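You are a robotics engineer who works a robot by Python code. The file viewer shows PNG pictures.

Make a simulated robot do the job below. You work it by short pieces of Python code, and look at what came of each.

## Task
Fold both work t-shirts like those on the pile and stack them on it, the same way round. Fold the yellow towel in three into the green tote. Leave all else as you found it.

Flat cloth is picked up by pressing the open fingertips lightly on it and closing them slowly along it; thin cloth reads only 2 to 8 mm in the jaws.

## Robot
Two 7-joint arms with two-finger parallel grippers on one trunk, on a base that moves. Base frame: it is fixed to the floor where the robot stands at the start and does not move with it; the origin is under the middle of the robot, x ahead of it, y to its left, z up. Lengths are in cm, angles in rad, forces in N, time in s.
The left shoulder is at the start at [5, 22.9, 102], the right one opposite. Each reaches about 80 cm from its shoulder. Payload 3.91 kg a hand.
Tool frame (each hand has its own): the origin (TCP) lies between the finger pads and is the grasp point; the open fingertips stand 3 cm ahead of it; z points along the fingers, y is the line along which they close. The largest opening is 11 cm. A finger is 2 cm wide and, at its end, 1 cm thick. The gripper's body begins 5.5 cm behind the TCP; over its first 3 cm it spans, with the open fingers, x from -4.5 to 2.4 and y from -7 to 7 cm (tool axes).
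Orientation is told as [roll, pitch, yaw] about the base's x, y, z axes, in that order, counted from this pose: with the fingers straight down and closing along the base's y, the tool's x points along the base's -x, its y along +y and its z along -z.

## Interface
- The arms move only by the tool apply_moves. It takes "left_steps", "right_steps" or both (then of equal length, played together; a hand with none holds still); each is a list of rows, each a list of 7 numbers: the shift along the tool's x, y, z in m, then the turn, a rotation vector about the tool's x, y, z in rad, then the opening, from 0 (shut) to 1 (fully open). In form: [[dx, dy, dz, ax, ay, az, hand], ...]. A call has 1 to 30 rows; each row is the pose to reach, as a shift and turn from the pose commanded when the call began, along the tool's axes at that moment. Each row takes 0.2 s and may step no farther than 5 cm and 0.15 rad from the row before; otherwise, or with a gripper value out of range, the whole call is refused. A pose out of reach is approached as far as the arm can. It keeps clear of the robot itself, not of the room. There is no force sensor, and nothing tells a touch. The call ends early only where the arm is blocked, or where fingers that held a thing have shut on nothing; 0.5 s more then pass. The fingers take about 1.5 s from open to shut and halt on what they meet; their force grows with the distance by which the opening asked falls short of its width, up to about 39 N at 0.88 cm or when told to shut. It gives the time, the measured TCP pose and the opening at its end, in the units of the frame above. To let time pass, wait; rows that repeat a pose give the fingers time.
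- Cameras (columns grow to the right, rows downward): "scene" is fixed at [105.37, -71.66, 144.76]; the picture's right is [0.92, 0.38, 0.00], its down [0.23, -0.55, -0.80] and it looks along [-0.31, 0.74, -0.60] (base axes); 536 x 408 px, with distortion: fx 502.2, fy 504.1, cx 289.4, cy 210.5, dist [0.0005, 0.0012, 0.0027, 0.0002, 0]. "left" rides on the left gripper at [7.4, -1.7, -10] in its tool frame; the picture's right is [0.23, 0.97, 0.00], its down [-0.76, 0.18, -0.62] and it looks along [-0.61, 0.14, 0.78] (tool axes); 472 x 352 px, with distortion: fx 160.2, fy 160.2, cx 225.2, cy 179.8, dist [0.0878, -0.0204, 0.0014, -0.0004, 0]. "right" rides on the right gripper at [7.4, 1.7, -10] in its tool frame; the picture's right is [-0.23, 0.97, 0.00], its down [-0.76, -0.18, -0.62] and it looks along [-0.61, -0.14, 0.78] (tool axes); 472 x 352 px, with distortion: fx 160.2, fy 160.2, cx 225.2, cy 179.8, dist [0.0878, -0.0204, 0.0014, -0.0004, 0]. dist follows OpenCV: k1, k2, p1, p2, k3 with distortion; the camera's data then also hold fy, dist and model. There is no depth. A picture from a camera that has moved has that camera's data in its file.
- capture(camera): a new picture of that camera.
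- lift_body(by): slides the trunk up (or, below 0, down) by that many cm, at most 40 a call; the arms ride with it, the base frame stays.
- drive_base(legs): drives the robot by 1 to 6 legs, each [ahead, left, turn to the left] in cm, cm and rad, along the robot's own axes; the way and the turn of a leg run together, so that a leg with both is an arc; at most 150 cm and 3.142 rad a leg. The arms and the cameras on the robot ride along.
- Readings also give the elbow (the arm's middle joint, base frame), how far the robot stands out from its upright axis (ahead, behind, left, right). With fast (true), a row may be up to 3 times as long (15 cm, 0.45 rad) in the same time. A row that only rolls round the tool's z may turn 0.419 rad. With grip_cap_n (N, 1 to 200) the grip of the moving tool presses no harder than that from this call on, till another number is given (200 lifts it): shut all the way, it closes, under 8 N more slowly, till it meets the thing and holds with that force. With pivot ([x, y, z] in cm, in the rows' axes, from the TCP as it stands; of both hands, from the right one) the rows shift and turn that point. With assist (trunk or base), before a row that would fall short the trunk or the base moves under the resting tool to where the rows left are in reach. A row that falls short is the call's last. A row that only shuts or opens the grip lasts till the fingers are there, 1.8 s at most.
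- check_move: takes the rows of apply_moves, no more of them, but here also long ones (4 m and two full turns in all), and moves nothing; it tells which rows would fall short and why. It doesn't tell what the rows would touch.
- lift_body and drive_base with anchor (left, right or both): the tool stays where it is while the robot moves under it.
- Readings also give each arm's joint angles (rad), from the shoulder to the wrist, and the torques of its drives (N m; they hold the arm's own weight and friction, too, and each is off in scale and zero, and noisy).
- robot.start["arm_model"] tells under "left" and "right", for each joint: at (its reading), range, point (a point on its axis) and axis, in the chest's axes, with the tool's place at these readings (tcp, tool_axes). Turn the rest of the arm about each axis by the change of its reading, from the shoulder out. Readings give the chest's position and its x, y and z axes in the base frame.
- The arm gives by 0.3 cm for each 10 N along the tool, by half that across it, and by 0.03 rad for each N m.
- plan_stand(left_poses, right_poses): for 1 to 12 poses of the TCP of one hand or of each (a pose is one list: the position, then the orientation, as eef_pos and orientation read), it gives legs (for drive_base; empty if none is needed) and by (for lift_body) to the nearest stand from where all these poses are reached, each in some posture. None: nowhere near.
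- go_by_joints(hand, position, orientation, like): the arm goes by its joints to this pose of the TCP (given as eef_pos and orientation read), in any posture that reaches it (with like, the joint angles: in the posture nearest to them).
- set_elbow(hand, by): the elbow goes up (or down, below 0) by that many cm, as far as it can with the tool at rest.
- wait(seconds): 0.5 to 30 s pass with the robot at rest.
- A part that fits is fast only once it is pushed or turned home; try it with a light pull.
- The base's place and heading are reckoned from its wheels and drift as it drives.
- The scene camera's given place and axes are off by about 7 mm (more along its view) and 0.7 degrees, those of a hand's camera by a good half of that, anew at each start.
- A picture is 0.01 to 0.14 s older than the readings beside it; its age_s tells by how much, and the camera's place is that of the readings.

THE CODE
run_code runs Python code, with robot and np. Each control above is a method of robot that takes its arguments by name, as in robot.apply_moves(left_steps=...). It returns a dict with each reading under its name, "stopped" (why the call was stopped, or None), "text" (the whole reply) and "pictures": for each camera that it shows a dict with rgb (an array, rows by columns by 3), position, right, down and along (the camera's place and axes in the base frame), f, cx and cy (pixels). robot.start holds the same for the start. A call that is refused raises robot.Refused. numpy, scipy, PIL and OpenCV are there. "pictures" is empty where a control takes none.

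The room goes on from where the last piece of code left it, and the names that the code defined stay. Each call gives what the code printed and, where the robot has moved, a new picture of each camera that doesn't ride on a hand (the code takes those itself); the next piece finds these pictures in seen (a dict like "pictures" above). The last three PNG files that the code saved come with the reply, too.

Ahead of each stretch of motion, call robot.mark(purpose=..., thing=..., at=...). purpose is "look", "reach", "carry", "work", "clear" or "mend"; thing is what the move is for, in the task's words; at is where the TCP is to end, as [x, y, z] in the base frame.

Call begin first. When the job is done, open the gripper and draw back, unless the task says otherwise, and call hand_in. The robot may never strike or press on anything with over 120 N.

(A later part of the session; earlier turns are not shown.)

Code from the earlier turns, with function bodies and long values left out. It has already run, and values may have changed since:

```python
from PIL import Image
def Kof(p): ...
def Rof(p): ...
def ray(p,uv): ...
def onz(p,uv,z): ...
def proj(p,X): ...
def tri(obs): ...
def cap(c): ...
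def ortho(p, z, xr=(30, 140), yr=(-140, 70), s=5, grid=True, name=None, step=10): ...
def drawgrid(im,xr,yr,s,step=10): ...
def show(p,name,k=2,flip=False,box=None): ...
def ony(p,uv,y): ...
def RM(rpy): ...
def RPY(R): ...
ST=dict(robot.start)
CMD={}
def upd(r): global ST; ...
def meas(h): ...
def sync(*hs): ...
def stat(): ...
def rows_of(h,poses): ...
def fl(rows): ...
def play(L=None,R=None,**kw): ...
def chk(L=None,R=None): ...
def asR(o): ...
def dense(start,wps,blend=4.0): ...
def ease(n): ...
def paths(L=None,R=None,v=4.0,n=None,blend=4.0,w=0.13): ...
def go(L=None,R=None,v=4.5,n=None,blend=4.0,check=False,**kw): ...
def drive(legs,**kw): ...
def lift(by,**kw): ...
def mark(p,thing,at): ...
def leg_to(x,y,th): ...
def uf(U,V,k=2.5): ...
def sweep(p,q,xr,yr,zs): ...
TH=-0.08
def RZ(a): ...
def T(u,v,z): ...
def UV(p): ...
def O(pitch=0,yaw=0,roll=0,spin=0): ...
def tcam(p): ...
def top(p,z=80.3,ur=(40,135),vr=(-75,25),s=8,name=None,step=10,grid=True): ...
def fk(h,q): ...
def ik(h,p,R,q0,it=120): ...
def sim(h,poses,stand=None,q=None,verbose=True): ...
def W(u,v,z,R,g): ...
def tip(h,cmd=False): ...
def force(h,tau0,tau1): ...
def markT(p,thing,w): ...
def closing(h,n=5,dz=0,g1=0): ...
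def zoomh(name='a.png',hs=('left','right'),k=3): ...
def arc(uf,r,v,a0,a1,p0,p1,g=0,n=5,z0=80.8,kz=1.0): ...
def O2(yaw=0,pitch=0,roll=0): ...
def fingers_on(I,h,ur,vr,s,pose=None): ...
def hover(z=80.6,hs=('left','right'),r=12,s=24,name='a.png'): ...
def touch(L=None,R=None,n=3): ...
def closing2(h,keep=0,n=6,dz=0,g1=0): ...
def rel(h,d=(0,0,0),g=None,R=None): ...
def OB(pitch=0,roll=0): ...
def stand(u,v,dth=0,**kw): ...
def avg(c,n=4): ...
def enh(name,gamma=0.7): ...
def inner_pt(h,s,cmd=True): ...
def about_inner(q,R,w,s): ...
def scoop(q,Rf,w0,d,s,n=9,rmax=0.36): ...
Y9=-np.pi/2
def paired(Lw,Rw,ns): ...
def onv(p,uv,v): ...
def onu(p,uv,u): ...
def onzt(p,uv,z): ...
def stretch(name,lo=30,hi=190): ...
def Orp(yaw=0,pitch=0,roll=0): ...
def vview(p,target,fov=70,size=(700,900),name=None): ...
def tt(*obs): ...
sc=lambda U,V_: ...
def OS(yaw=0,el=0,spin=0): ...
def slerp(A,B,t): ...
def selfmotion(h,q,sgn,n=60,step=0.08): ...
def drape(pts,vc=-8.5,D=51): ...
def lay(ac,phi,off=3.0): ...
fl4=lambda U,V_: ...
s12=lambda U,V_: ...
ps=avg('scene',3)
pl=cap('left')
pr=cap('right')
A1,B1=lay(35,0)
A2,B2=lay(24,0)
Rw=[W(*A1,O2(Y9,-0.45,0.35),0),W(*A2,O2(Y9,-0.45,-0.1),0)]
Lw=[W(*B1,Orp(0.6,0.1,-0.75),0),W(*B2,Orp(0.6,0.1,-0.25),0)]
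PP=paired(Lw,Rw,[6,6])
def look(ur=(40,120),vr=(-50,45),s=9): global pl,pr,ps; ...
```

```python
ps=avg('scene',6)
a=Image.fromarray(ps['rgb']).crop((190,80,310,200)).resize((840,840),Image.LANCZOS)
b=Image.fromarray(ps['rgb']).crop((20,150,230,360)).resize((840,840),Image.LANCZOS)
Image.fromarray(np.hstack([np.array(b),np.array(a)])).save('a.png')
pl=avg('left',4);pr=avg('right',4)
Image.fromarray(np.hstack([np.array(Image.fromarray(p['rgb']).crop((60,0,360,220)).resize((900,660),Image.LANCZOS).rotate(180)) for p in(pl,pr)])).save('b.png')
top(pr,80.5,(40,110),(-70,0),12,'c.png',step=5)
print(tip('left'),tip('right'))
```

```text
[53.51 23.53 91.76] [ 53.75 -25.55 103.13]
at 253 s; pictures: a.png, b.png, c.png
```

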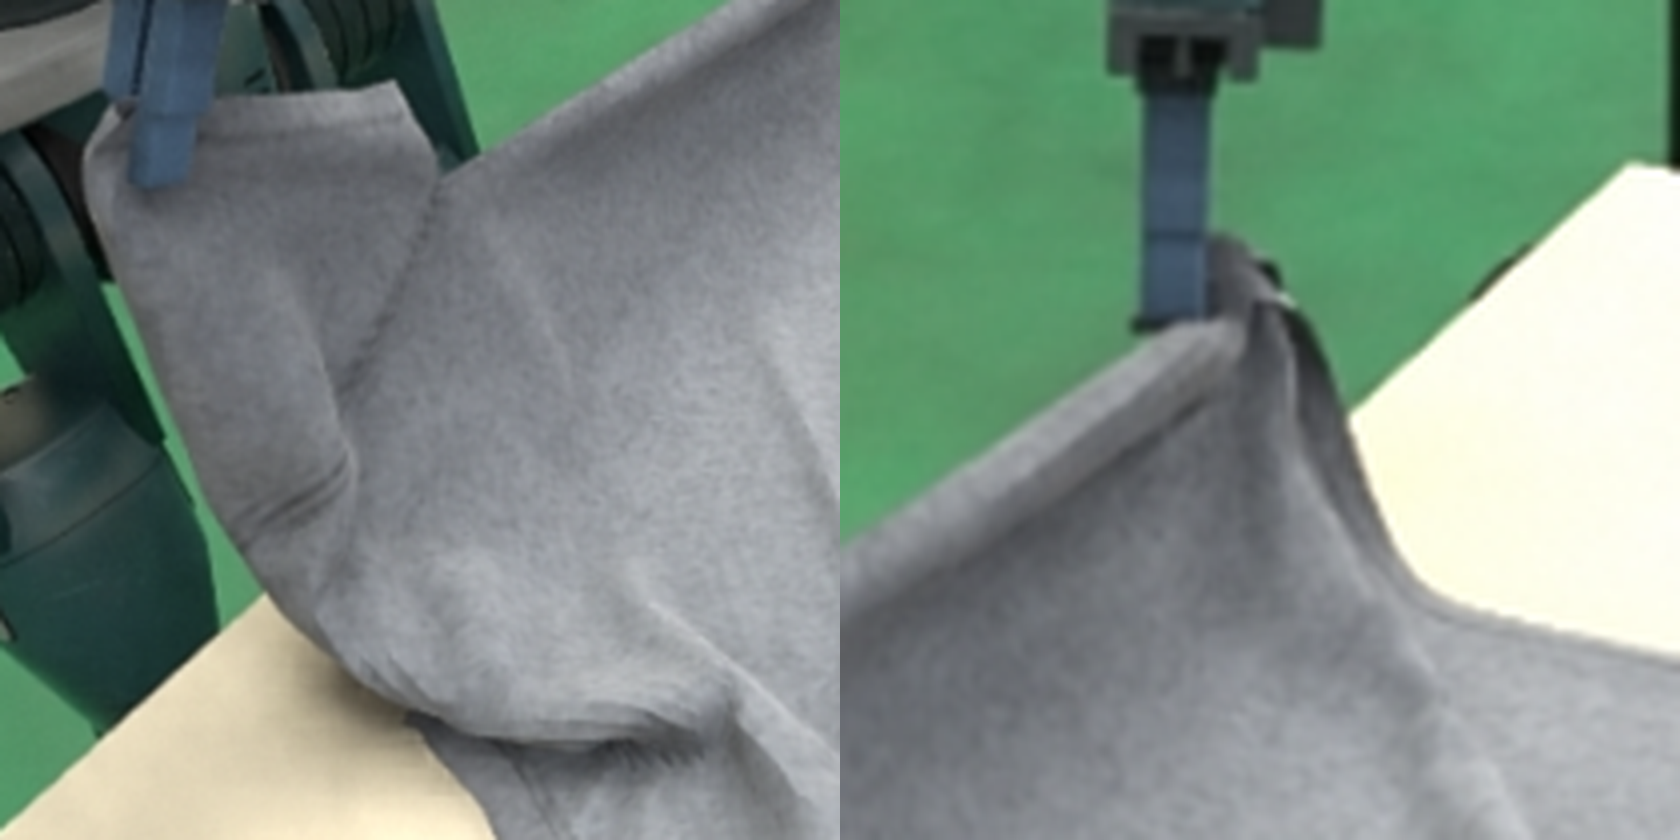

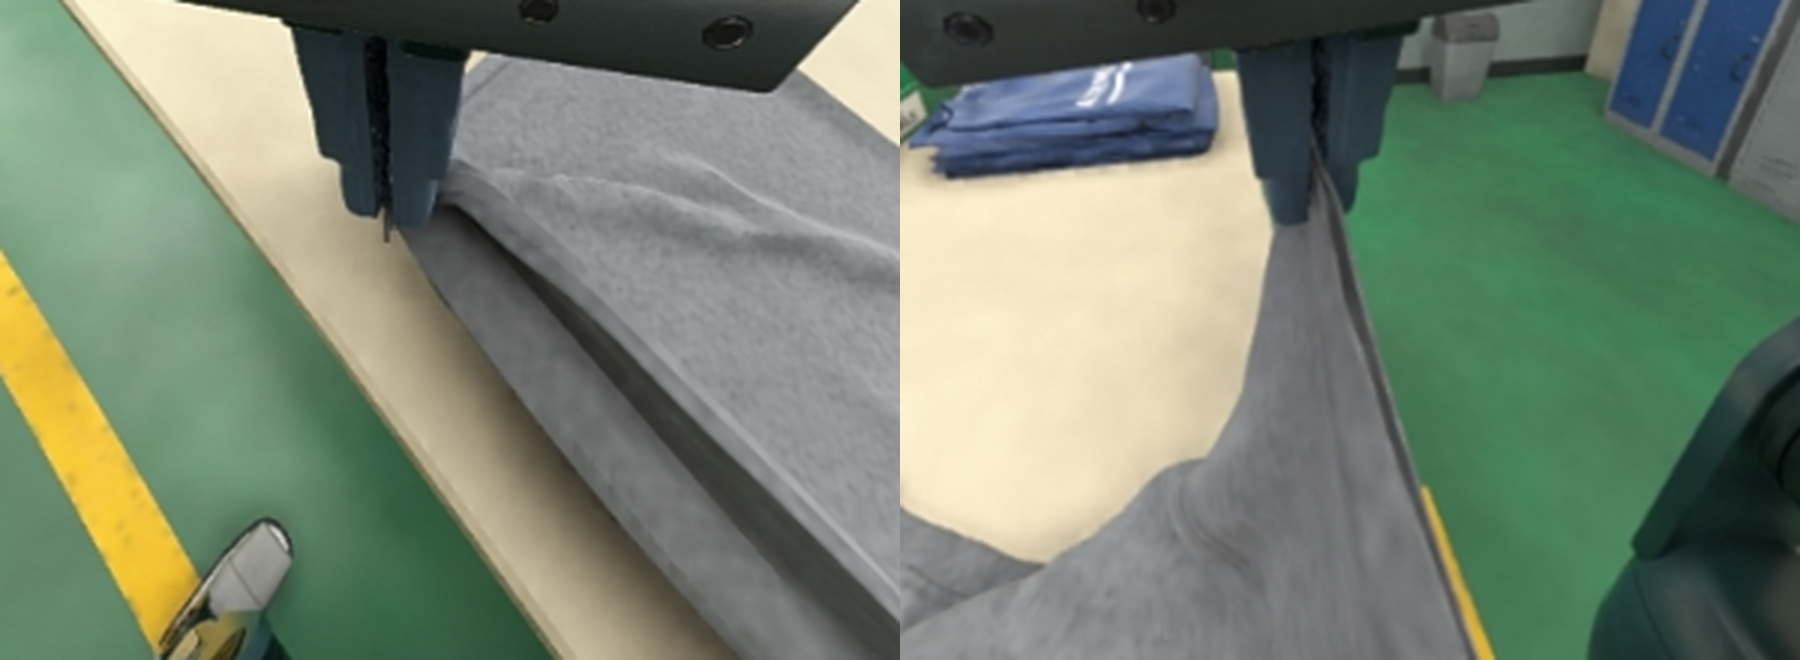

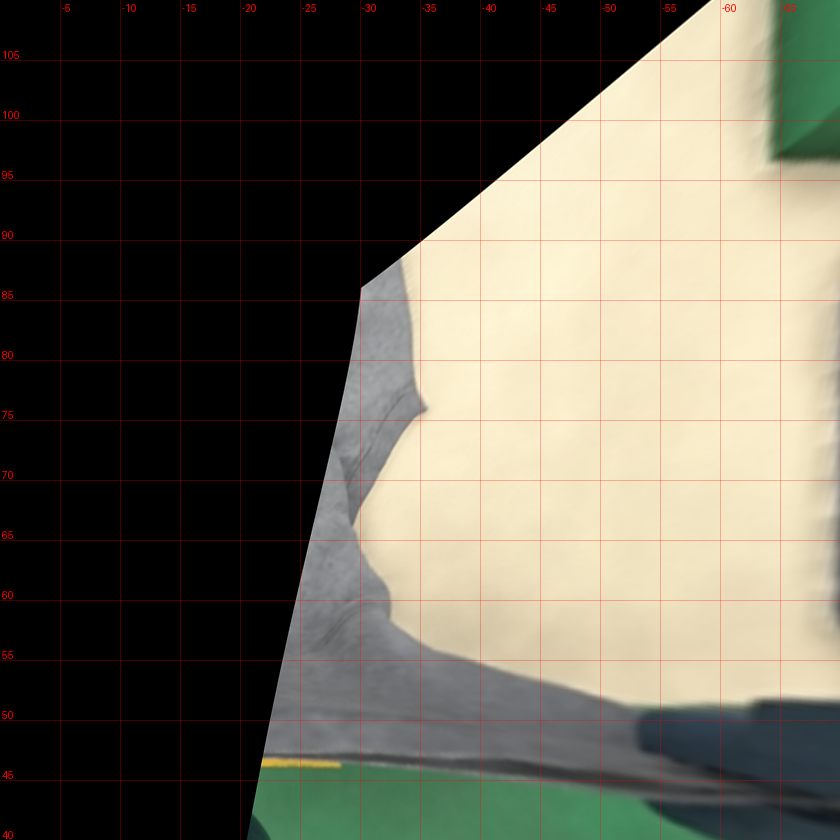

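```python
print({k:v for k,v in ST.items() if 'stand' in k or 'out' in k})
def armpts(h,pose,stand=None,q=None):
    if stand is None: c=np.array(ST['chest position']);Rc=np.array(ST['chest axes']).T
    else: c=T(stand[0],stand[1],stand[3]);Rc=RZ(TH+stand[2])
    q=ST[h+'_joint angles'] if q is None else q
    p,R=pose[:2]
    q,e,pts=ik(h,Rc.T@(np.array(p)-c),Rc.T@R,q)
    P=[Rc@pts[i]+c for i in(1,3,5)]+[p-5.5*R[:,2]]
    return q,e,P,R,p
def cloud(P,R,p):
    out=[]
    for a,b,r in zip(P[:-1],P[1:],(6,5.5,4.5)):
        out+=[np.r_[a+(b-a)*t,r] for t in np.linspace(0,1,12)]
    for y in(-5,5): out.append(np.r_[p+R@[-1,y,-8],3])
    out.append(np.r_[p+R@[8,0,-10.5],3]);out.append(np.r_[p,1.5])
    return np.array(out)
def clear2(wl,wr,stand=None,ql=None,qr=None):
    a=armpts('left',wl,stand,ql);b=armpts('right',wr,stand,qr)
    A=cloud(*a[2:]);B=cloud(*b[2:])
    D=np.linalg.norm(A[:,None,:3]-B[None,:,:3],axis=2)-A[:,None,3]-B[None,:,3]
    print('err %.1f %.1f'%(a[1],b[1]),'clear %.1f'%D.min(),'Lq',a[0].round(2),'Lelb',UV(a[2][1]),'Rq',b[0].round(2),'Relb',UV(b[2][1]))
    return a[0],b[0]
Rw=[W(50.5,-25.3,100.5,O2(Y9,-0.45,-0.15),0)];Lw=[W(48.8,24.3,87.3,O2(-0.7,0,0),0)]
go(Lw,Rw,check=True);clear2(Lw[0],Rw[0])
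for st in [(28.6,-8.5,0,128),(28.6,-20,0,128),(28.6,-30,0,128),(26,-20,-0.4,128),(26,-15,-0.6,128)]:
  for yaw in (Y9,0):
    print(st,yaw)
    clear2(W(66,-28,80.5,O2(yaw,0,0),0.5),W(51,-24,100,O2(Y9,0,0.2),0),st)
    clear2(W(66,-40,80.5,O2(yaw,0,0),0.5),W(51,-24,100,O2(Y9,0,0.2),0),st)
```

```text
{'stands out': [39.0, 30.0, 60.0, 41.0], "left joints allow a turn about the tool's z of": [4.189, -1.745], "right joints allow a turn about the tool's z of": [2.793, -3.142]}
every row is in reach
err 0.0 0.0 clear 25.5 Lq [ 0.68  1.55 -1.57  2.39  0.83 -1.03  0.36] Lelb [ 35.2  45.3 126. ] Rq [ 1.74  0.39 -2.06  2.37 -1.47  1.54  0.31] Relb [ 62.7 -41.6 132.2]
(28.6, -8.5, 0, 128) -1.5707963267948966
err 1.8 6.2 clear 4.6 Lq [ 0.9  -0.36 -1.57  0.86  0.93 -1.31 -0.28] Lelb [ 55.8   1.6 110.4] Rq [ 1.9   0.49 -2.23  2.47 -1.84  1.14  0.4 ] Relb [ 60.6 -44.7 135.8]
err 11.2 6.2 clear 3.1 Lq [ 0.99 -0.36 -1.75  0.96  1.06 -1.09 -0.11] Lelb [ 55.    1.6 109.5] Rq [ 1.9   0.49 -2.23  2.47 -1.84  1.14  0.4 ] Relb [ 60.6 -44.7 135.8]
(28.6, -8.5, 0, 128) 0
err 1.8 6.2 clear 4.6 Lq [ 0.9  -0.36 -1.57  0.86  0.93 -1.31  1.29] Lelb [ 55.8   1.6 110.4] Rq [ 1.9   0.49 -2.23  2.47 -1.84  1.14  0.4 ] Relb [ 60.6 -44.7 135.8]
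err 11.4 6.2 clear 3.3 Lq [ 0.91 -0.36 -1.62  0.91  0.93 -1.17  1.42] Lelb [ 54.    1.6 108.3] Rq [ 1.9   0.49 -2.23  2.47 -1.84  1.14  0.4 ] Relb [ 60.6 -44.7 135.8]
(28.6, -20, 0, 128) -1.5707963267948966
err 0.0 0.0 clear 4.9 Lq [ 1.03 -0.03 -1.75  1.27  1.08 -1.29 -0.15] Lelb [ 6.000e+01 -1.000e-01  1.119e+02] Rq [ 1.72  0.16 -1.96  2.47 -1.91  1.37  0.78] Relb [ 64.3 -46.1 131.9]
err 2.2 0.0 clear -0.2 Lq [ 0.9  -0.36 -1.57  0.86  0.93 -1.31 -0.27] Lelb [ 55.7  -9.9 110.4] Rq [ 1.72  0.16 -1.96  2.47 -1.91  1.37  0.78] Relb [ 64.3 -46.1 131.9]
(28.6, -20, 0, 128) 0
err 0.0 0.0 clear 4.9 Lq [ 0.93 -0.02 -1.6   1.27  0.95 -1.38  1.36] Lelb [ 58.3   0.3 109.3] Rq [ 1.72  0.16 -1.96  2.47 -1.91  1.37  0.78] Relb [ 64.3 -46.1 131.9]
err 2.1 0.0 clear -0.2 Lq [ 0.9  -0.36 -1.57  0.86  0.93 -1.31  1.3 ] Lelb [ 55.7  -9.9 110.4] Rq [ 1.72  0.16 -1.96  2.47 -1.91  1.37  0.78] Relb [ 64.3 -46.1 131.9]
(28.6, -30, 0, 128) -1.5707963267948966
err 0.0 0.0 clear 4.7 Lq [ 1.02  0.29 -1.73  1.56  1.03 -1.28 -0.18] Lelb [ 59.3  -0.2 112. ] Rq [ 1.71 -0.15 -1.87  2.16 -1.78  1.36  0.76] Relb [ 63.8 -46.5 131.8]
err 0.0 0.0 clear -1.6 Lq [ 1.03 -0.1  -1.75  1.19  1.1  -1.28 -0.16] Lelb [ 59.7 -12.1 111.9] Rq [ 1.71 -0.15 -1.87  2.16 -1.78  1.36  0.76] Relb [ 63.8 -46.5 131.8]
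(28.6, -30, 0, 128) 0
err 0.0 0.0 clear 4.7 Lq [ 0.92  0.29 -1.59  1.56  0.94 -1.37  1.34] Lelb [ 57.6  -0.  109.6] Rq [ 1.71 -0.15 -1.87  2.16 -1.78  1.36  0.76] Relb [ 63.8 -46.5 131.8]
err 0.0 0.0 clear -2.6 Lq [ 0.93 -0.09 -1.6   1.19  0.95 -1.37  1.35] Lelb [ 58.1 -11.8 109.5] Rq [ 1.71 -0.15 -1.87  2.16 -1.78  1.36  0.76] Relb [ 63.8 -46.5 131.8]
(26, -20, -0.4, 128) -1.5707963267948966
err 0.0 0.0 clear 6.1 Lq [ 1.    0.45 -1.66  1.58  1.03 -1.27  0.07] Lelb [ 66.3   0.4 112.4] Rq [ 1.69 -0.04 -1.87  2.17 -1.85  1.31  0.29] Relb [ 51.2 -52.2 131. ]
err 0.0 0.0 clear 2.8 Lq [ 1.05  0.05 -1.66  1.13  1.13 -1.26 -0.  ] Lelb [ 64.1 -11.7 112.4] Rq [ 1.69 -0.04 -1.87  2.17 -1.85  1.31  0.29] Relb [ 51.2 -52.2 131. ]
(26, -20, -0.4, 128) 0
err 0.0 0.0 clear 6.1 Lq [ 0.91  0.45 -1.53  1.58  0.96 -1.34  1.59] Lelb [ 65.    1.  110.4] Rq [ 1.69 -0.04 -1.87  2.17 -1.85  1.31  0.29] Relb [ 51.2 -52.2 131. ]
err 0.0 0.0 clear 2.2 Lq [ 0.97  0.05 -1.52  1.13  1.01 -1.34  1.53] Lelb [ 63.  -11.2 110.5] Rq [ 1.69 -0.04 -1.87  2.17 -1.85  1.31  0.29] Relb [ 51.2 -52.2 131. ]
(26, -15, -0.6, 128) -1.5707963267948966
err 0.0 0.0 clear 6.6 Lq [ 0.98  0.54 -1.62  1.62  1.03 -1.26  0.2 ] Lelb [ 70.1   0.  112.7] Rq [ 1.67 -0.   -1.86  2.14 -1.86  1.28  0.03] Relb [ 43.8 -52.6 130.4]
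err 0.0 0.0 clear 4.8 Lq [ 1.05  0.16 -1.62  1.14  1.14 -1.25  0.09] Lelb [ 66.8 -11.7 112.6] Rq [ 1.67 -0.   -1.86  2.14 -1.86  1.28  0.03] Relb [ 43.8 -52.6 130.4]
(26, -15, -0.6, 128) 0
err 0.0 0.0 clear 6.6 Lq [ 0.9   0.54 -1.5   1.62  0.97 -1.33  1.73] Lelb [ 69.    0.7 110.9] Rq [ 1.67 -0.   -1.86  2.14 -1.86  1.28  0.03] Relb [ 43.8 -52.6 130.4]
err 0.0 0.0 clear 4.6 Lq [ 0.98  0.16 -1.49  1.14  1.04 -1.32  1.63] Lelb [ 65.9 -11.1 110.8] Rq [ 1.67 -0.   -1.86  2.14 -1.86  1.28  0.03] Relb [ 43.8 -52.6 130.4]
at 253 s; pictures: scene
```

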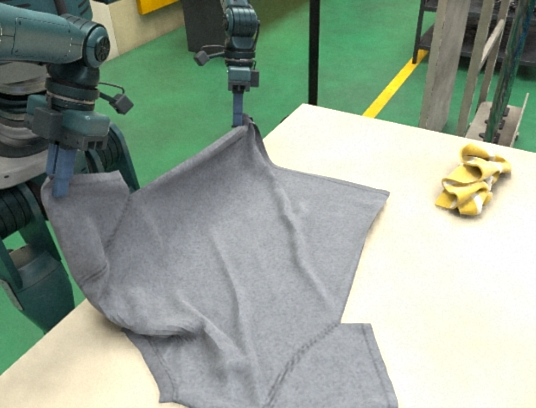

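```python
Rw=[W(51.5,-24.5,101,O2(Y9,-0.45,-0.1),0)];Lw=[W(49.5,24.3,88,O2(-0.9,0,0),0)]
go(Lw,Rw,check=True)
markT('work','grey t-shirt: lay it flat',Lw[-1])
go(Lw,Rw);stat()
def look2(box=(20,80,330,400)):
    global ps,pl,pr
    ps=avg('scene',4);show(ps,'a.png',3,box=box)
    top(ps,80.4,(40,110),(-45,40),10,'b.png',step=5)
    pl=avg('left',2);pr=avg('right',2)
    Image.fromarray(np.hstack([pl['rgb'][::-1,::-1],pr['rgb'][::-1,::-1]])).resize((1888,704),Image.LANCZOS).save('c.png')
look2()
```

```text
every row is in reach
left [51.26, 20.07, 90.92] [0.002, 0.0, -0.978] w 0.3 elb [38.78, 42.31, 125.9] q [0.651, 1.541, -1.503, 2.391, 0.859, -1.052, 0.147]
right [50.03, -27.01, 103.52] [-0.106, -0.452, -1.606] w 0.27 elb [59.61, -45.39, 132.6] q [1.752, 0.354, -2.037, 2.347, -1.475, 1.553, 0.342]
t 256.2 base [27.64, -10.72, -0.072] chest [27.82, -10.83, 128.16] stopped None
at 257 s; pictures: scene, a.png, b.png, c.png
```

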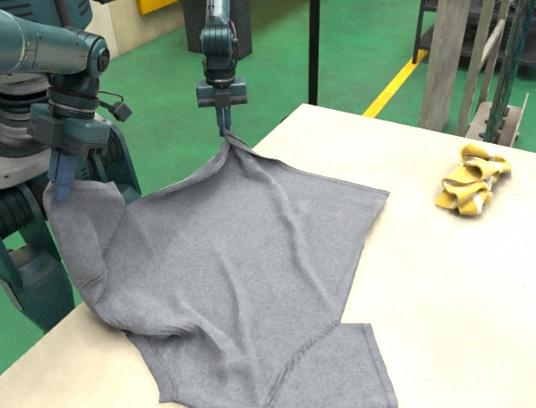

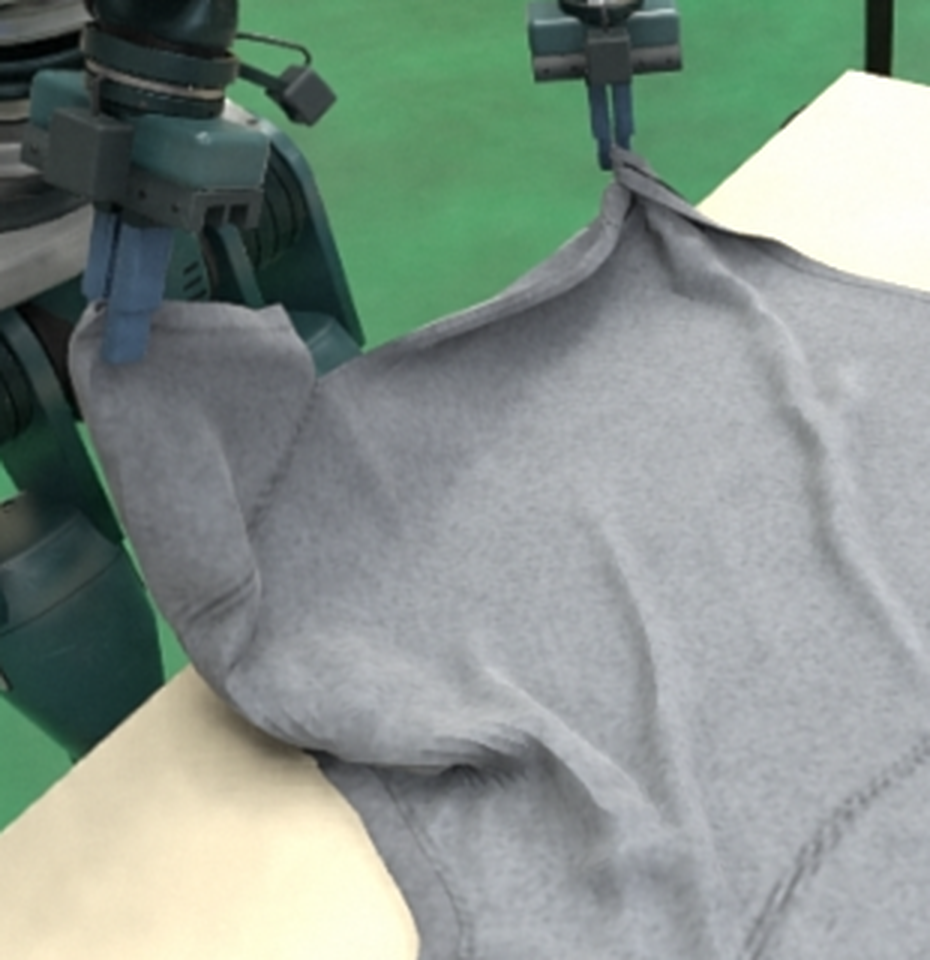

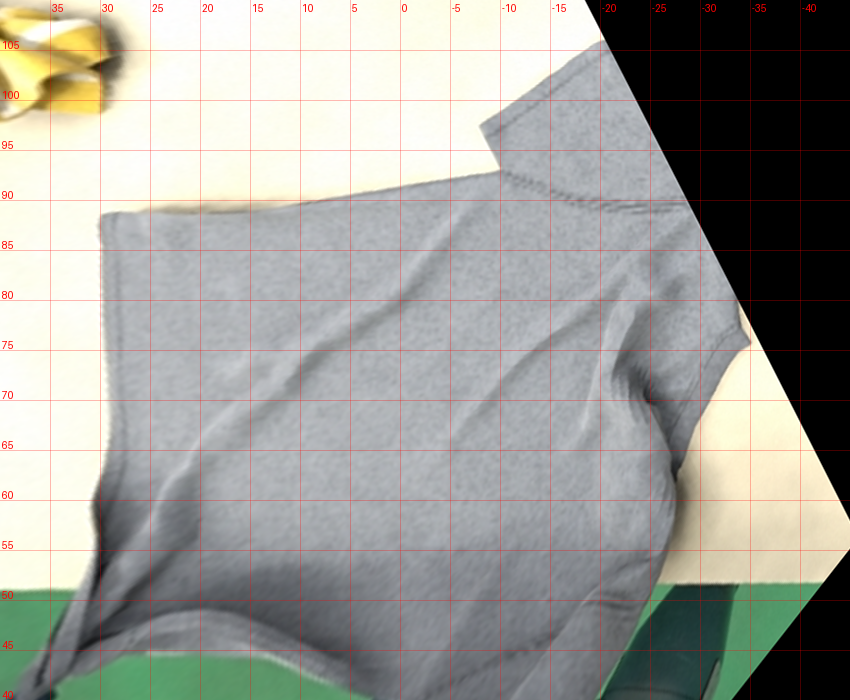

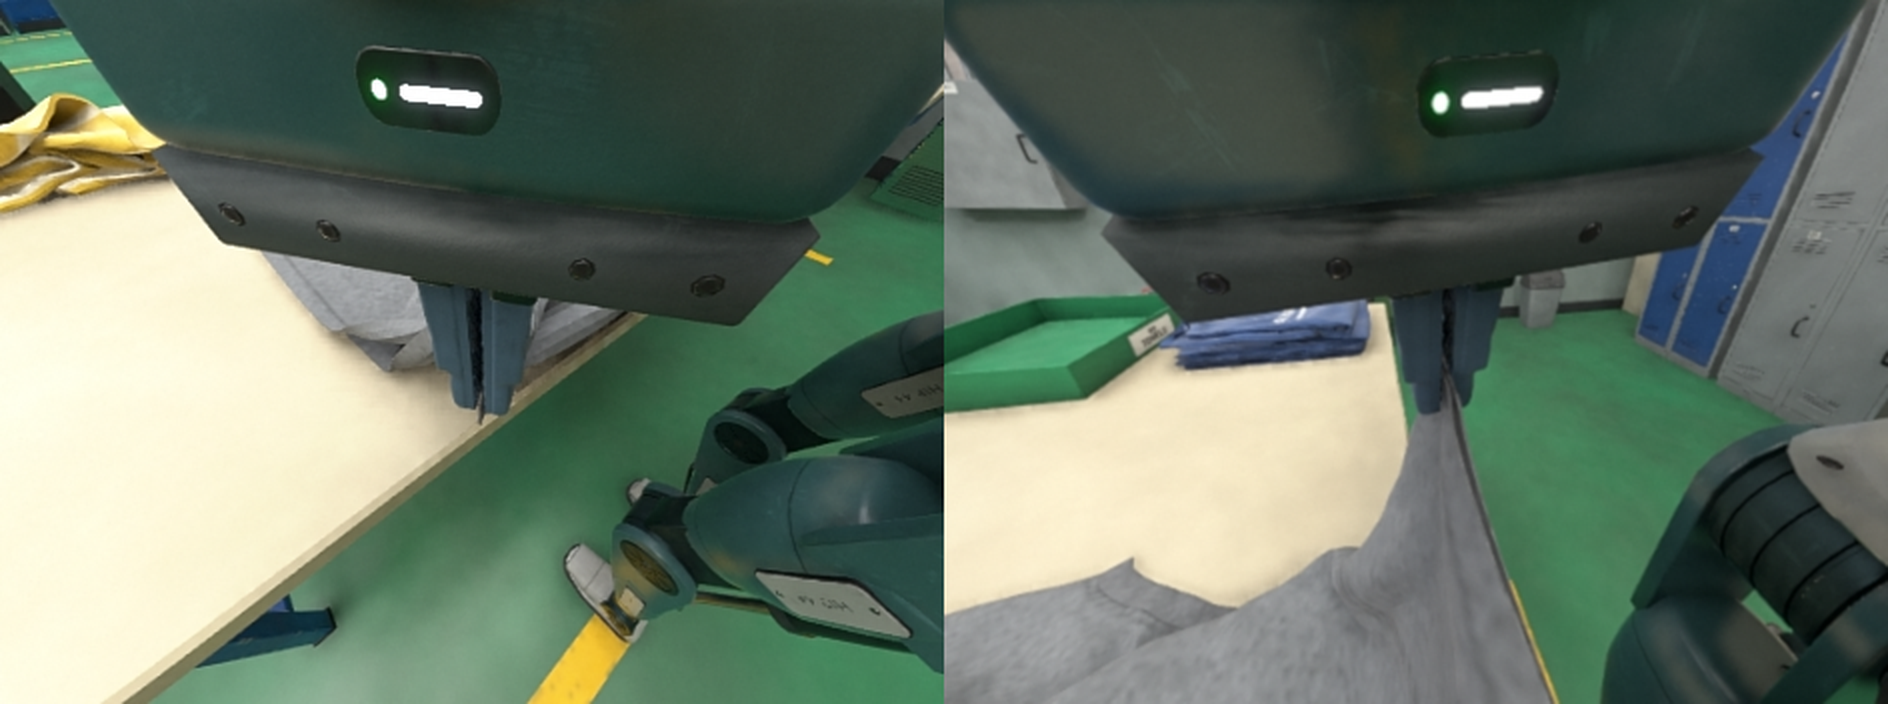

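```python
Rw=[W(49.5,-24,99.5,O2(Y9,-0.45,-0.1),0)];Lw=[W(43.2,24.5,85.5,O2(-1.0,0,0),0)]
go(Lw,Rw,check=True)
markT('work','grey t-shirt: lay it flat',Lw[-1])
go(Lw,Rw,v=3);stat();look2()
```

```text
every row is in reach
left [44.98, 20.72, 88.47] [0.002, -0.001, -1.08] w 0.3 elb [37.6, 42.5, 126.89] q [0.496, 1.59, -1.63, 2.435, 0.555, -0.923, 0.211]
right [48.09, -26.34, 102.01] [-0.106, -0.452, -1.606] w 0.27 elb [60.4, -43.79, 131.2] q [1.703, 0.298, -2.061, 2.37, -1.517, 1.531, 0.435]
t 257.7 base [27.64, -10.72, -0.072] chest [27.83, -10.84, 128.16] stopped None
at 258 s; pictures: scene, a.png, b.png, c.png
```

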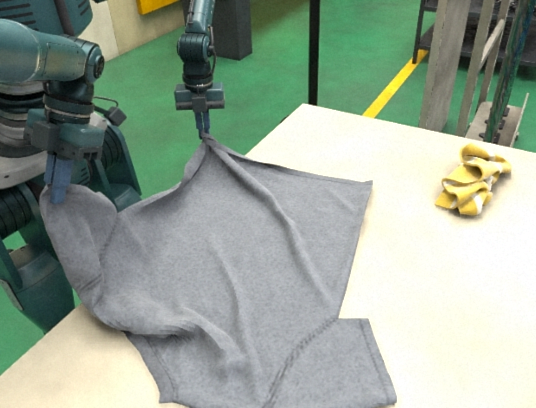

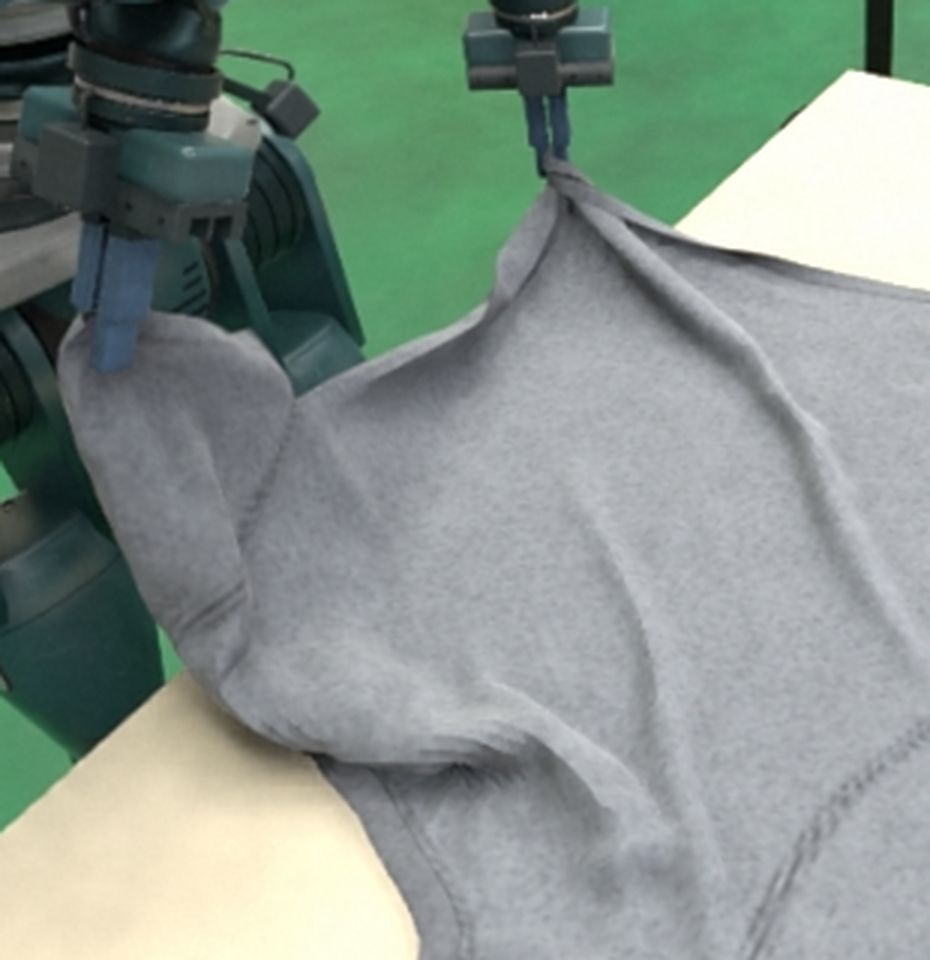

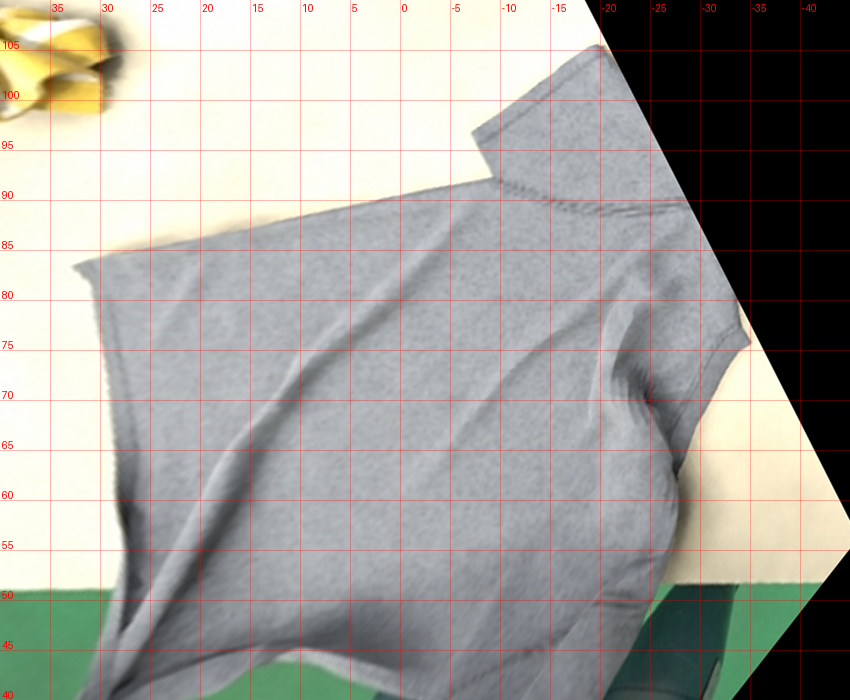

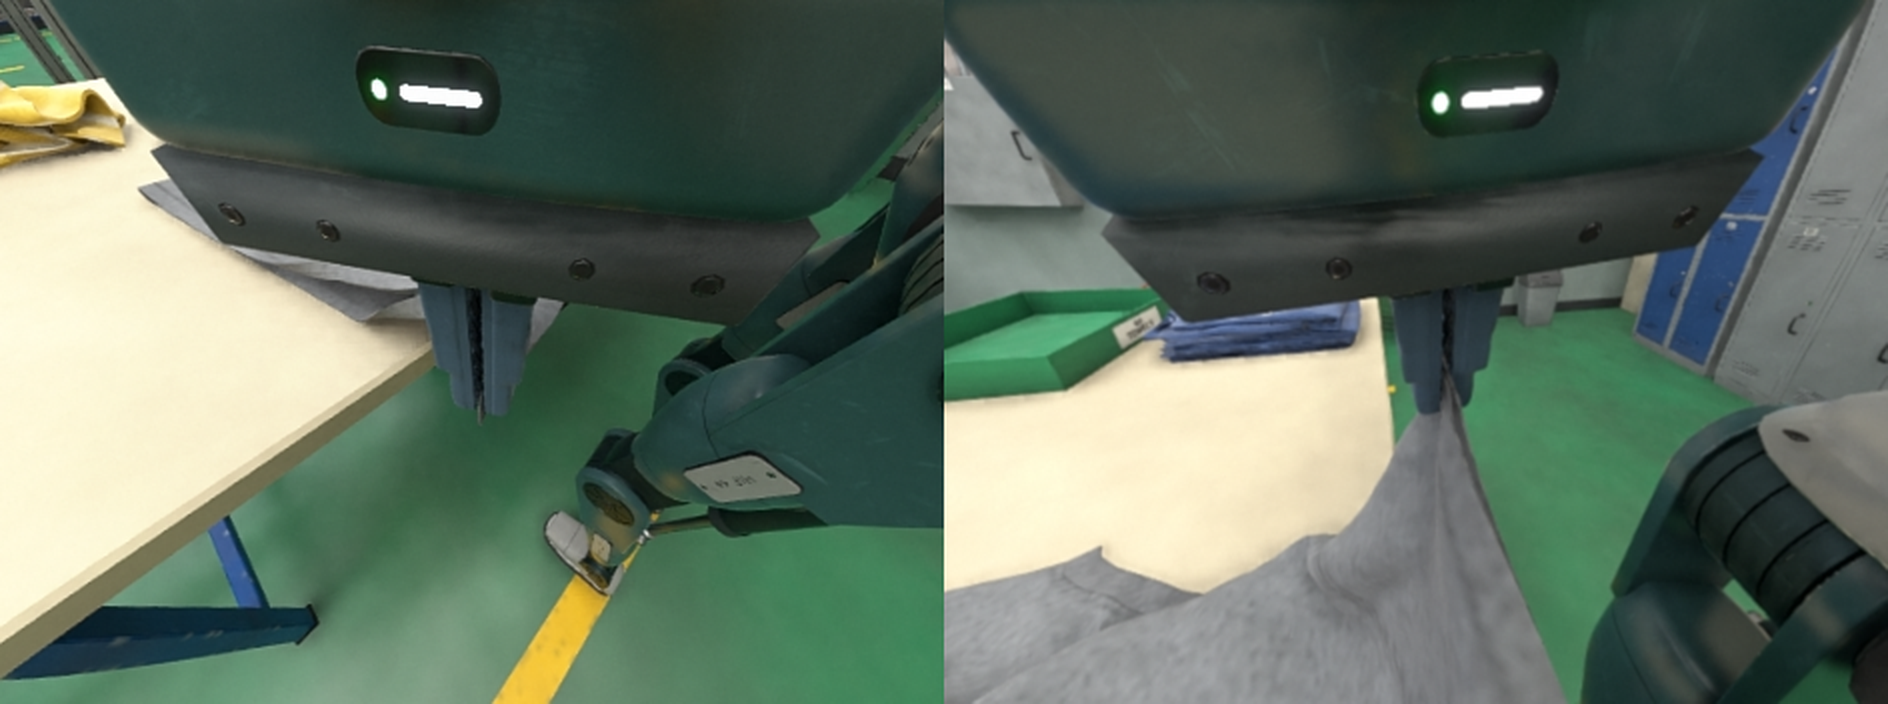

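```python
for st in [(28.6,-8.5,0,120),(28.6,-3,-0.3,120),(29,0,-0.4,118),(30,3,-0.4,116)]:
    print(st)
    clear2(W(82,29.5,80.5,O2(0.2,-0.45,0),0.5),W(50,-23,99,O2(Y9,-0.3,0),0),st)
    clear2(W(95.5,37,81.5,O2(-0.1,-0.8,0),0),W(50,-15,99,O2(Y9,-0.3,0),0),st)
```

```text
(28.6, -8.5, 0, 120)
err 0.0 1.3 clear 23.1 Lq [ 0.87  1.05 -1.25  1.59  0.87 -0.97  0.89] Lelb [ 47.   40.4 109.6] Rq [ 1.92  0.41 -1.85  2.47 -1.32  1.52  0.4 ] Relb [ 61.2 -42.1 129.5]
err 0.0 0.0 clear 16.7 Lq [ 0.93  0.84 -1.18  0.87  1.51 -0.43 -0.25] Lelb [ 51.8  36.3 107.5] Rq [ 1.84  0.15 -1.74  2.32 -1.3   1.56  0.53] Relb [ 63.5 -34.2 127.8]
(28.6, -3, -0.3, 120)
err 0.0 0.0 clear 23.2 Lq [ 0.79  1.43 -1.39  1.88  0.76 -0.87  1.32] Lelb [ 53.7  45.1 115.8] Rq [ 1.9   0.43 -1.84  2.42 -1.45  1.56  0.05] Relb [ 49.6 -45.2 128.9]
err 0.0 0.0 clear 16.2 Lq [ 0.78  1.33 -1.36  1.32  0.9  -0.23  0.74] Lelb [ 55.4  43.7 113.7] Rq [ 1.84  0.13 -1.74  2.27 -1.38  1.59  0.22] Relb [ 54.6 -37.1 127.9]
(29, 0, -0.4, 118)
err 0.0 0.0 clear 23.5 Lq [ 0.81  1.56 -1.44  2.02  0.73 -0.9   1.46] Lelb [ 56.3  46.9 116.6] Rq [ 1.94  0.48 -1.81  2.39 -1.42  1.59 -0.12] Relb [ 44.3 -44.9 127.9]
err 0.0 0.0 clear 16.2 Lq [ 0.87  1.5  -1.54  1.52  0.5  -0.26  1.27] Lelb [ 57.4  46.3 115.4] Rq [ 1.88  0.17 -1.71  2.28 -1.36  1.61  0.08] Relb [ 50.5 -37.7 127.3]
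(30, 3, -0.4, 116)
err 0.0 0.0 clear 25.7 Lq [ 0.83  1.54 -1.4   2.11  0.73 -1.02  1.5 ] Lelb [ 57.8  49.7 114.3] Rq [ 2.01  0.62 -1.8   2.44 -1.38  1.62 -0.22] Relb [ 41.5 -44.5 126.8]
err 0.0 0.0 clear 18.1 Lq [ 0.93  1.54 -1.54  1.66  0.49 -0.38  1.29] Lelb [ 57.9  49.6 114.2] Rq [ 1.94  0.3  -1.68  2.35 -1.3   1.63  0.03] Relb [ 48.8 -37.8 126.8]
at 258 s; pictures: none, as the robot has not moved
```

```python
Lw=[W(46.5,24.8,82.5,O2(-1.0,0,0),0)]
markT('mend','grey t-shirt: let go of the twisted hem corner',Lw[-1])
go(Lw,None,v=3)
p,R,g=CMD['left']
play(L=[(p,R,0.35)])
Lw=[W(45,27.5,90,O2(-0.9,0,0),0.45),W(60,30,95,O2(-0.3,-0.2,0),0.55),W(78.5,30,90,O2(0.2,-0.45,0),0.55)]
Rw=[W(51.5,-22,97.5,O2(Y9,-0.45,-0.1),0)]
go(Lw,Rw,check=True)
markT('reach','grey t-shirt: far hem corner',Lw[-1])
go(Lw,Rw);stat();look2((20,80,420,400))
```

```text
every row is in reach
left [79.31, 23.35, 92.62] [-0.005, -0.447, 0.124] w 6.1 elb [47.91, 38.52, 119.99] q [0.911, 1.171, -1.339, 1.742, 0.867, -0.951, 0.974]
right [50.3, -24.52, 100.02] [-0.106, -0.452, -1.604] w 0.27 elb [61.01, -42.0, 130.2] q [1.67, 0.239, -2.084, 2.246, -1.534, 1.508, 0.375]
t 263.3 base [27.64, -10.72, -0.072] chest [27.84, -10.83, 128.16] stopped None
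at 263 s; pictures: scene, a.png, b.png, c.png
```

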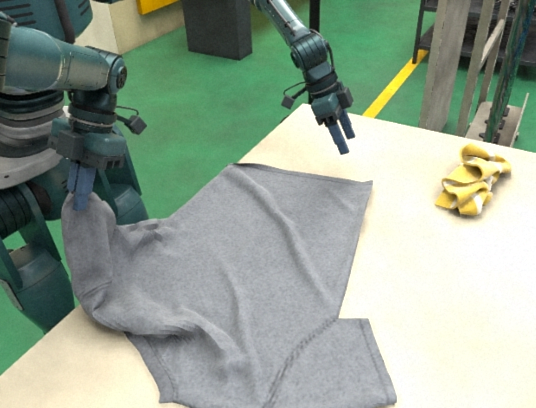

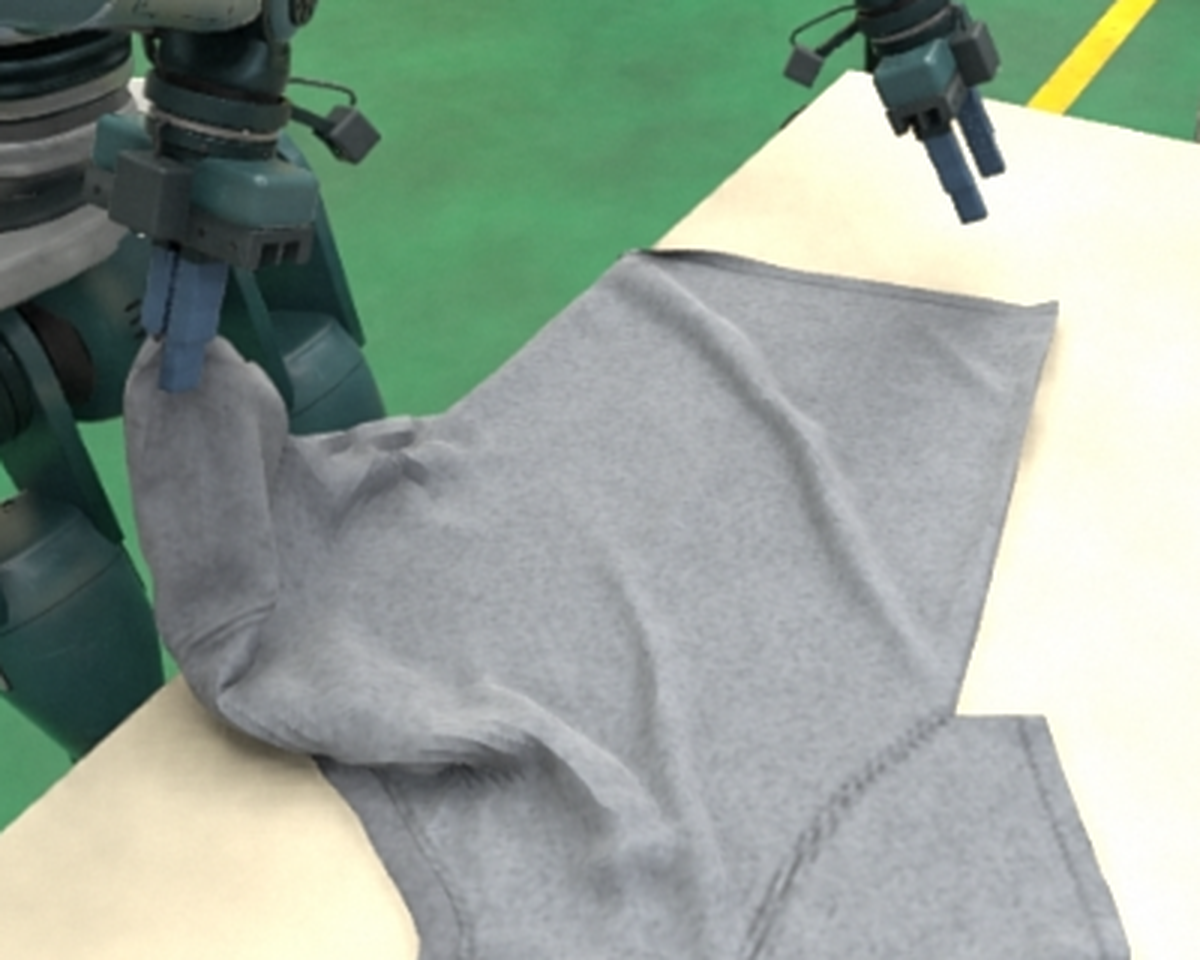

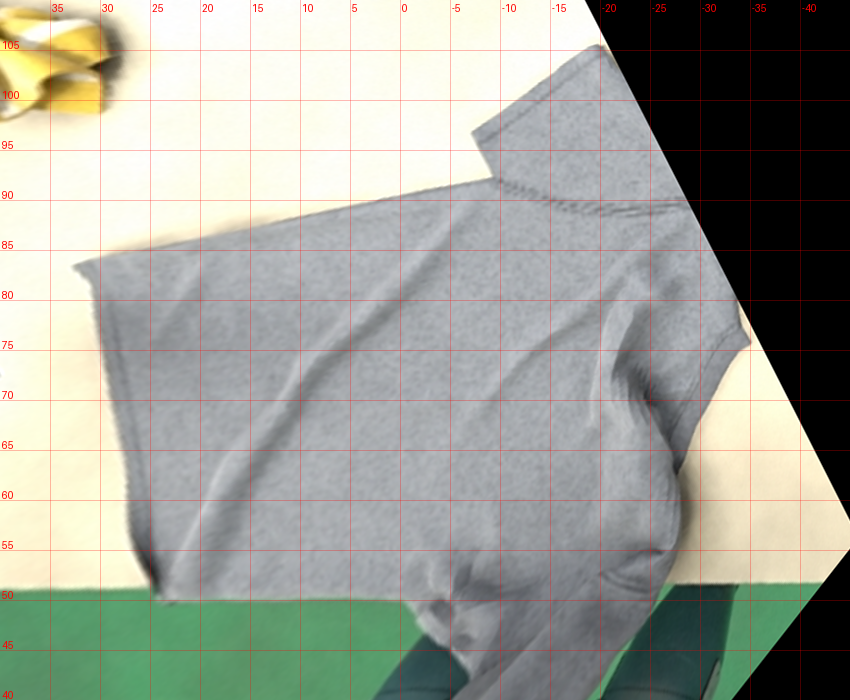

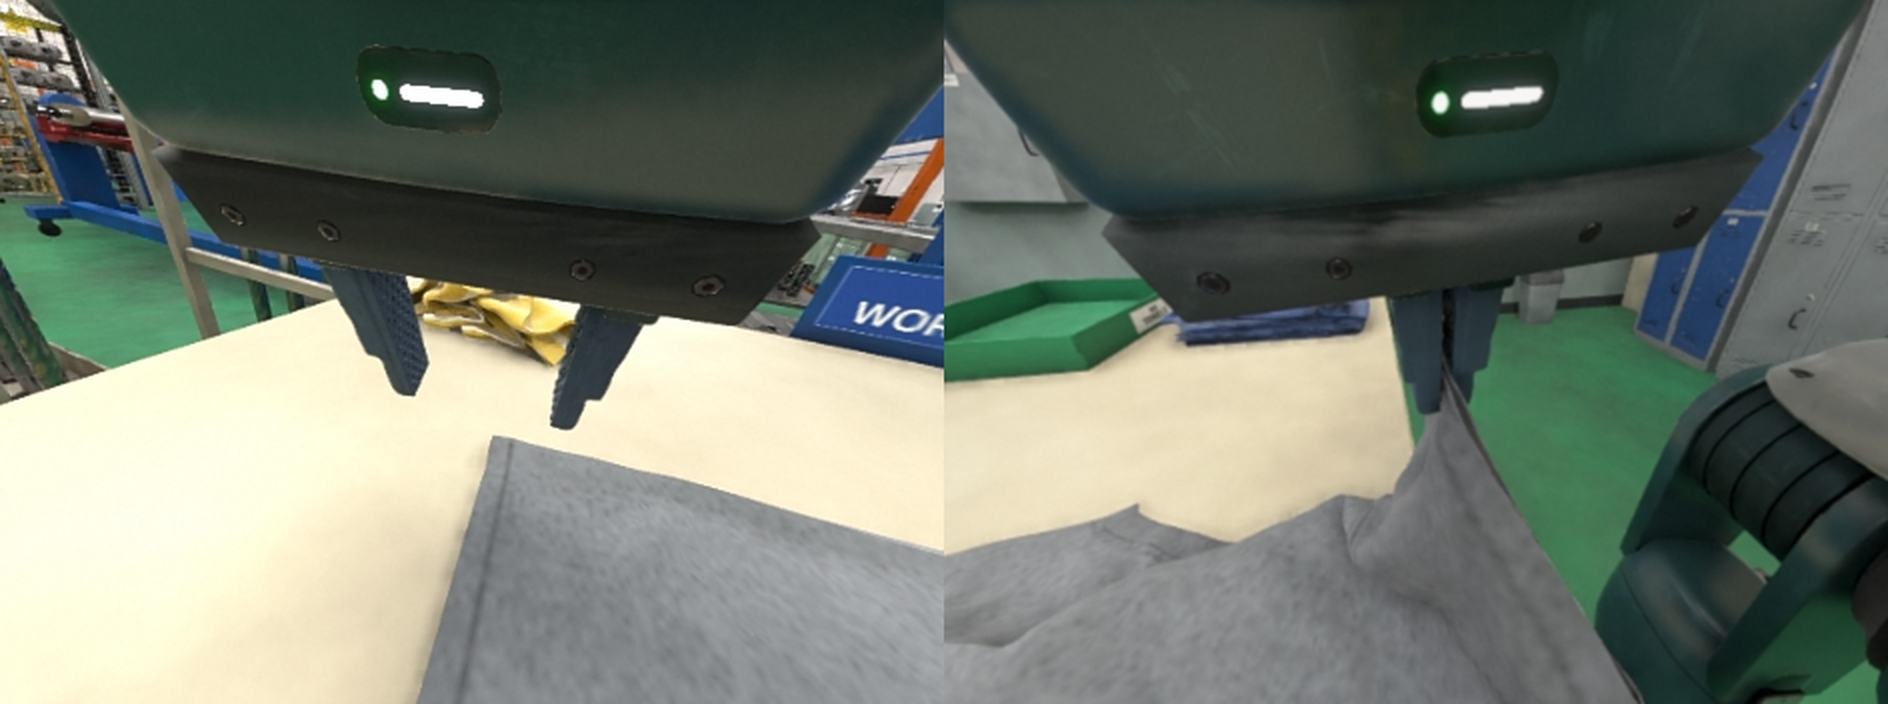

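```python
print(tt((pl,(471-493/2,351-437/2)),(ps,(20+1057/3,80+301/3))))
top(pl,80.6,(60,105),(10,50),18,'a.png',step=5)
```

```text
(array([84.12, 31.2 , 81.58]), [0.22, 0.22])
at 263 s; pictures: a.png
```

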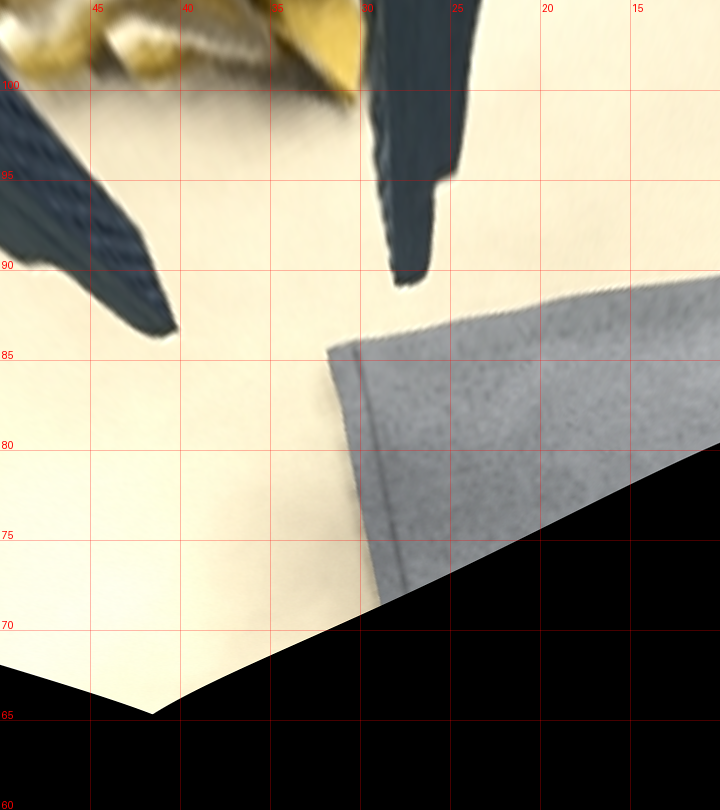

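```python
w=W(82.4,29.7,80.7,O2(0.2,-0.45,0),0.55)
markT('reach','grey t-shirt: far hem corner',w)
lift(-6,anchor='right')
go([W(82.4,29.7,82.5,O2(0.2,-0.45,0),0.55)],None,v=3)
touch(L=w,n=3)
play(L=closing2('left',-1,n=6));stat()
P=zoomh('a.png',hs=('left',))
```

```text
left cmd [82.4 29.7 80.7] meas [82.44 29.68 81.07] F [-0.1 -0.2  6.8]
left [83.62, 20.13, 83.78] [0.005, -0.457, 0.12] w 0.44 elb [51.8, 34.78, 110.89] q [0.913, 0.97, -1.332, 1.538, 0.819, -0.956, 0.958]
right [50.23, -24.52, 100.03] [-0.106, -0.45, -1.606] w 0.27 elb [60.09, -43.29, 128.22] q [1.794, 0.284, -1.951, 2.309, -1.36, 1.578, 0.354]
t 268.1 base [27.64, -10.72, -0.072] chest [27.77, -10.87, 122.18] stopped None
at 268 s; pictures: scene, a.png
```

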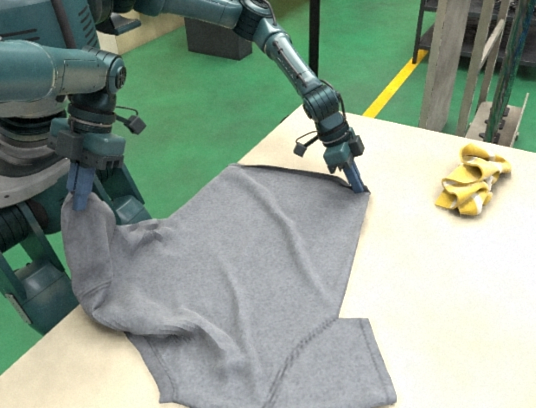

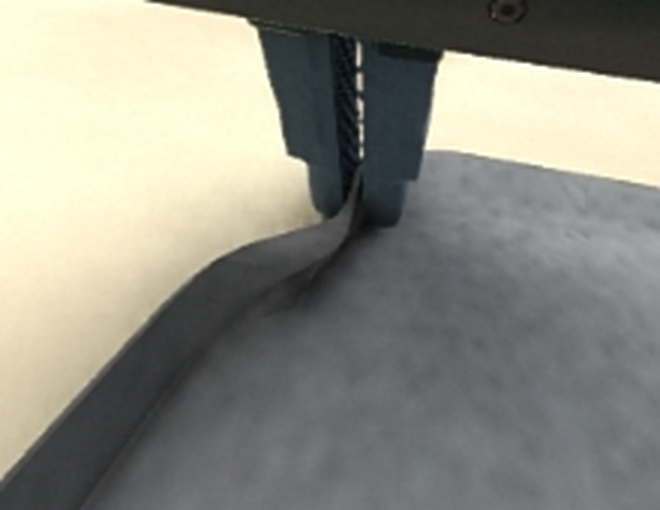

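```python
print(tip('left'))
Lw=[W(85,30,82.8,O2(0.1,-0.55,-0.25),0),W(93.5,34.5,82.8,O2(-0.05,-0.75,-0.4),0)]
Rw=[W(51.5,-21,97.5,O2(Y9,-0.45,-0.1),0),W(51.5,-16,97.5,O2(Y9,-0.45,-0.1),0)]
r=go(Lw,Rw,check=True);clear2(Lw[-1],Rw[-1])
if 'every row' in r['text']:
    markT('mend','grey t-shirt: pull it square',Lw[-1])
    go(Lw,Rw,v=2.5);stat();look2((20,80,450,400))
```

```text
[83.04 27.03 81.09]
every row is in reach
err 0.0 0.0 clear 17.7 Lq [ 0.85  0.8  -0.99  0.74  1.98 -0.64 -0.52] Lelb [ 51.3  35.5 108.1] Rq [ 1.76  0.1  -1.89  2.16 -1.29  1.59  0.39] Relb [ 64.2 -32.6 127.6]
left [94.05, 28.07, 84.89] [-0.522, -0.679, 0.222] w 0.42 elb [53.79, 31.29, 107.8] q [0.834, 0.801, -0.948, 0.754, 1.932, -0.653, -0.494]
right [50.43, -18.84, 100.24] [-0.108, -0.441, -1.606] w 0.27 elb [61.39, -37.68, 127.51] q [1.763, 0.103, -1.881, 2.164, -1.297, 1.59, 0.394]
t 271.1 base [27.64, -10.72, -0.072] chest [27.82, -10.83, 122.17] stopped None
at 272 s; pictures: scene, a.png, b.png, c.png
```

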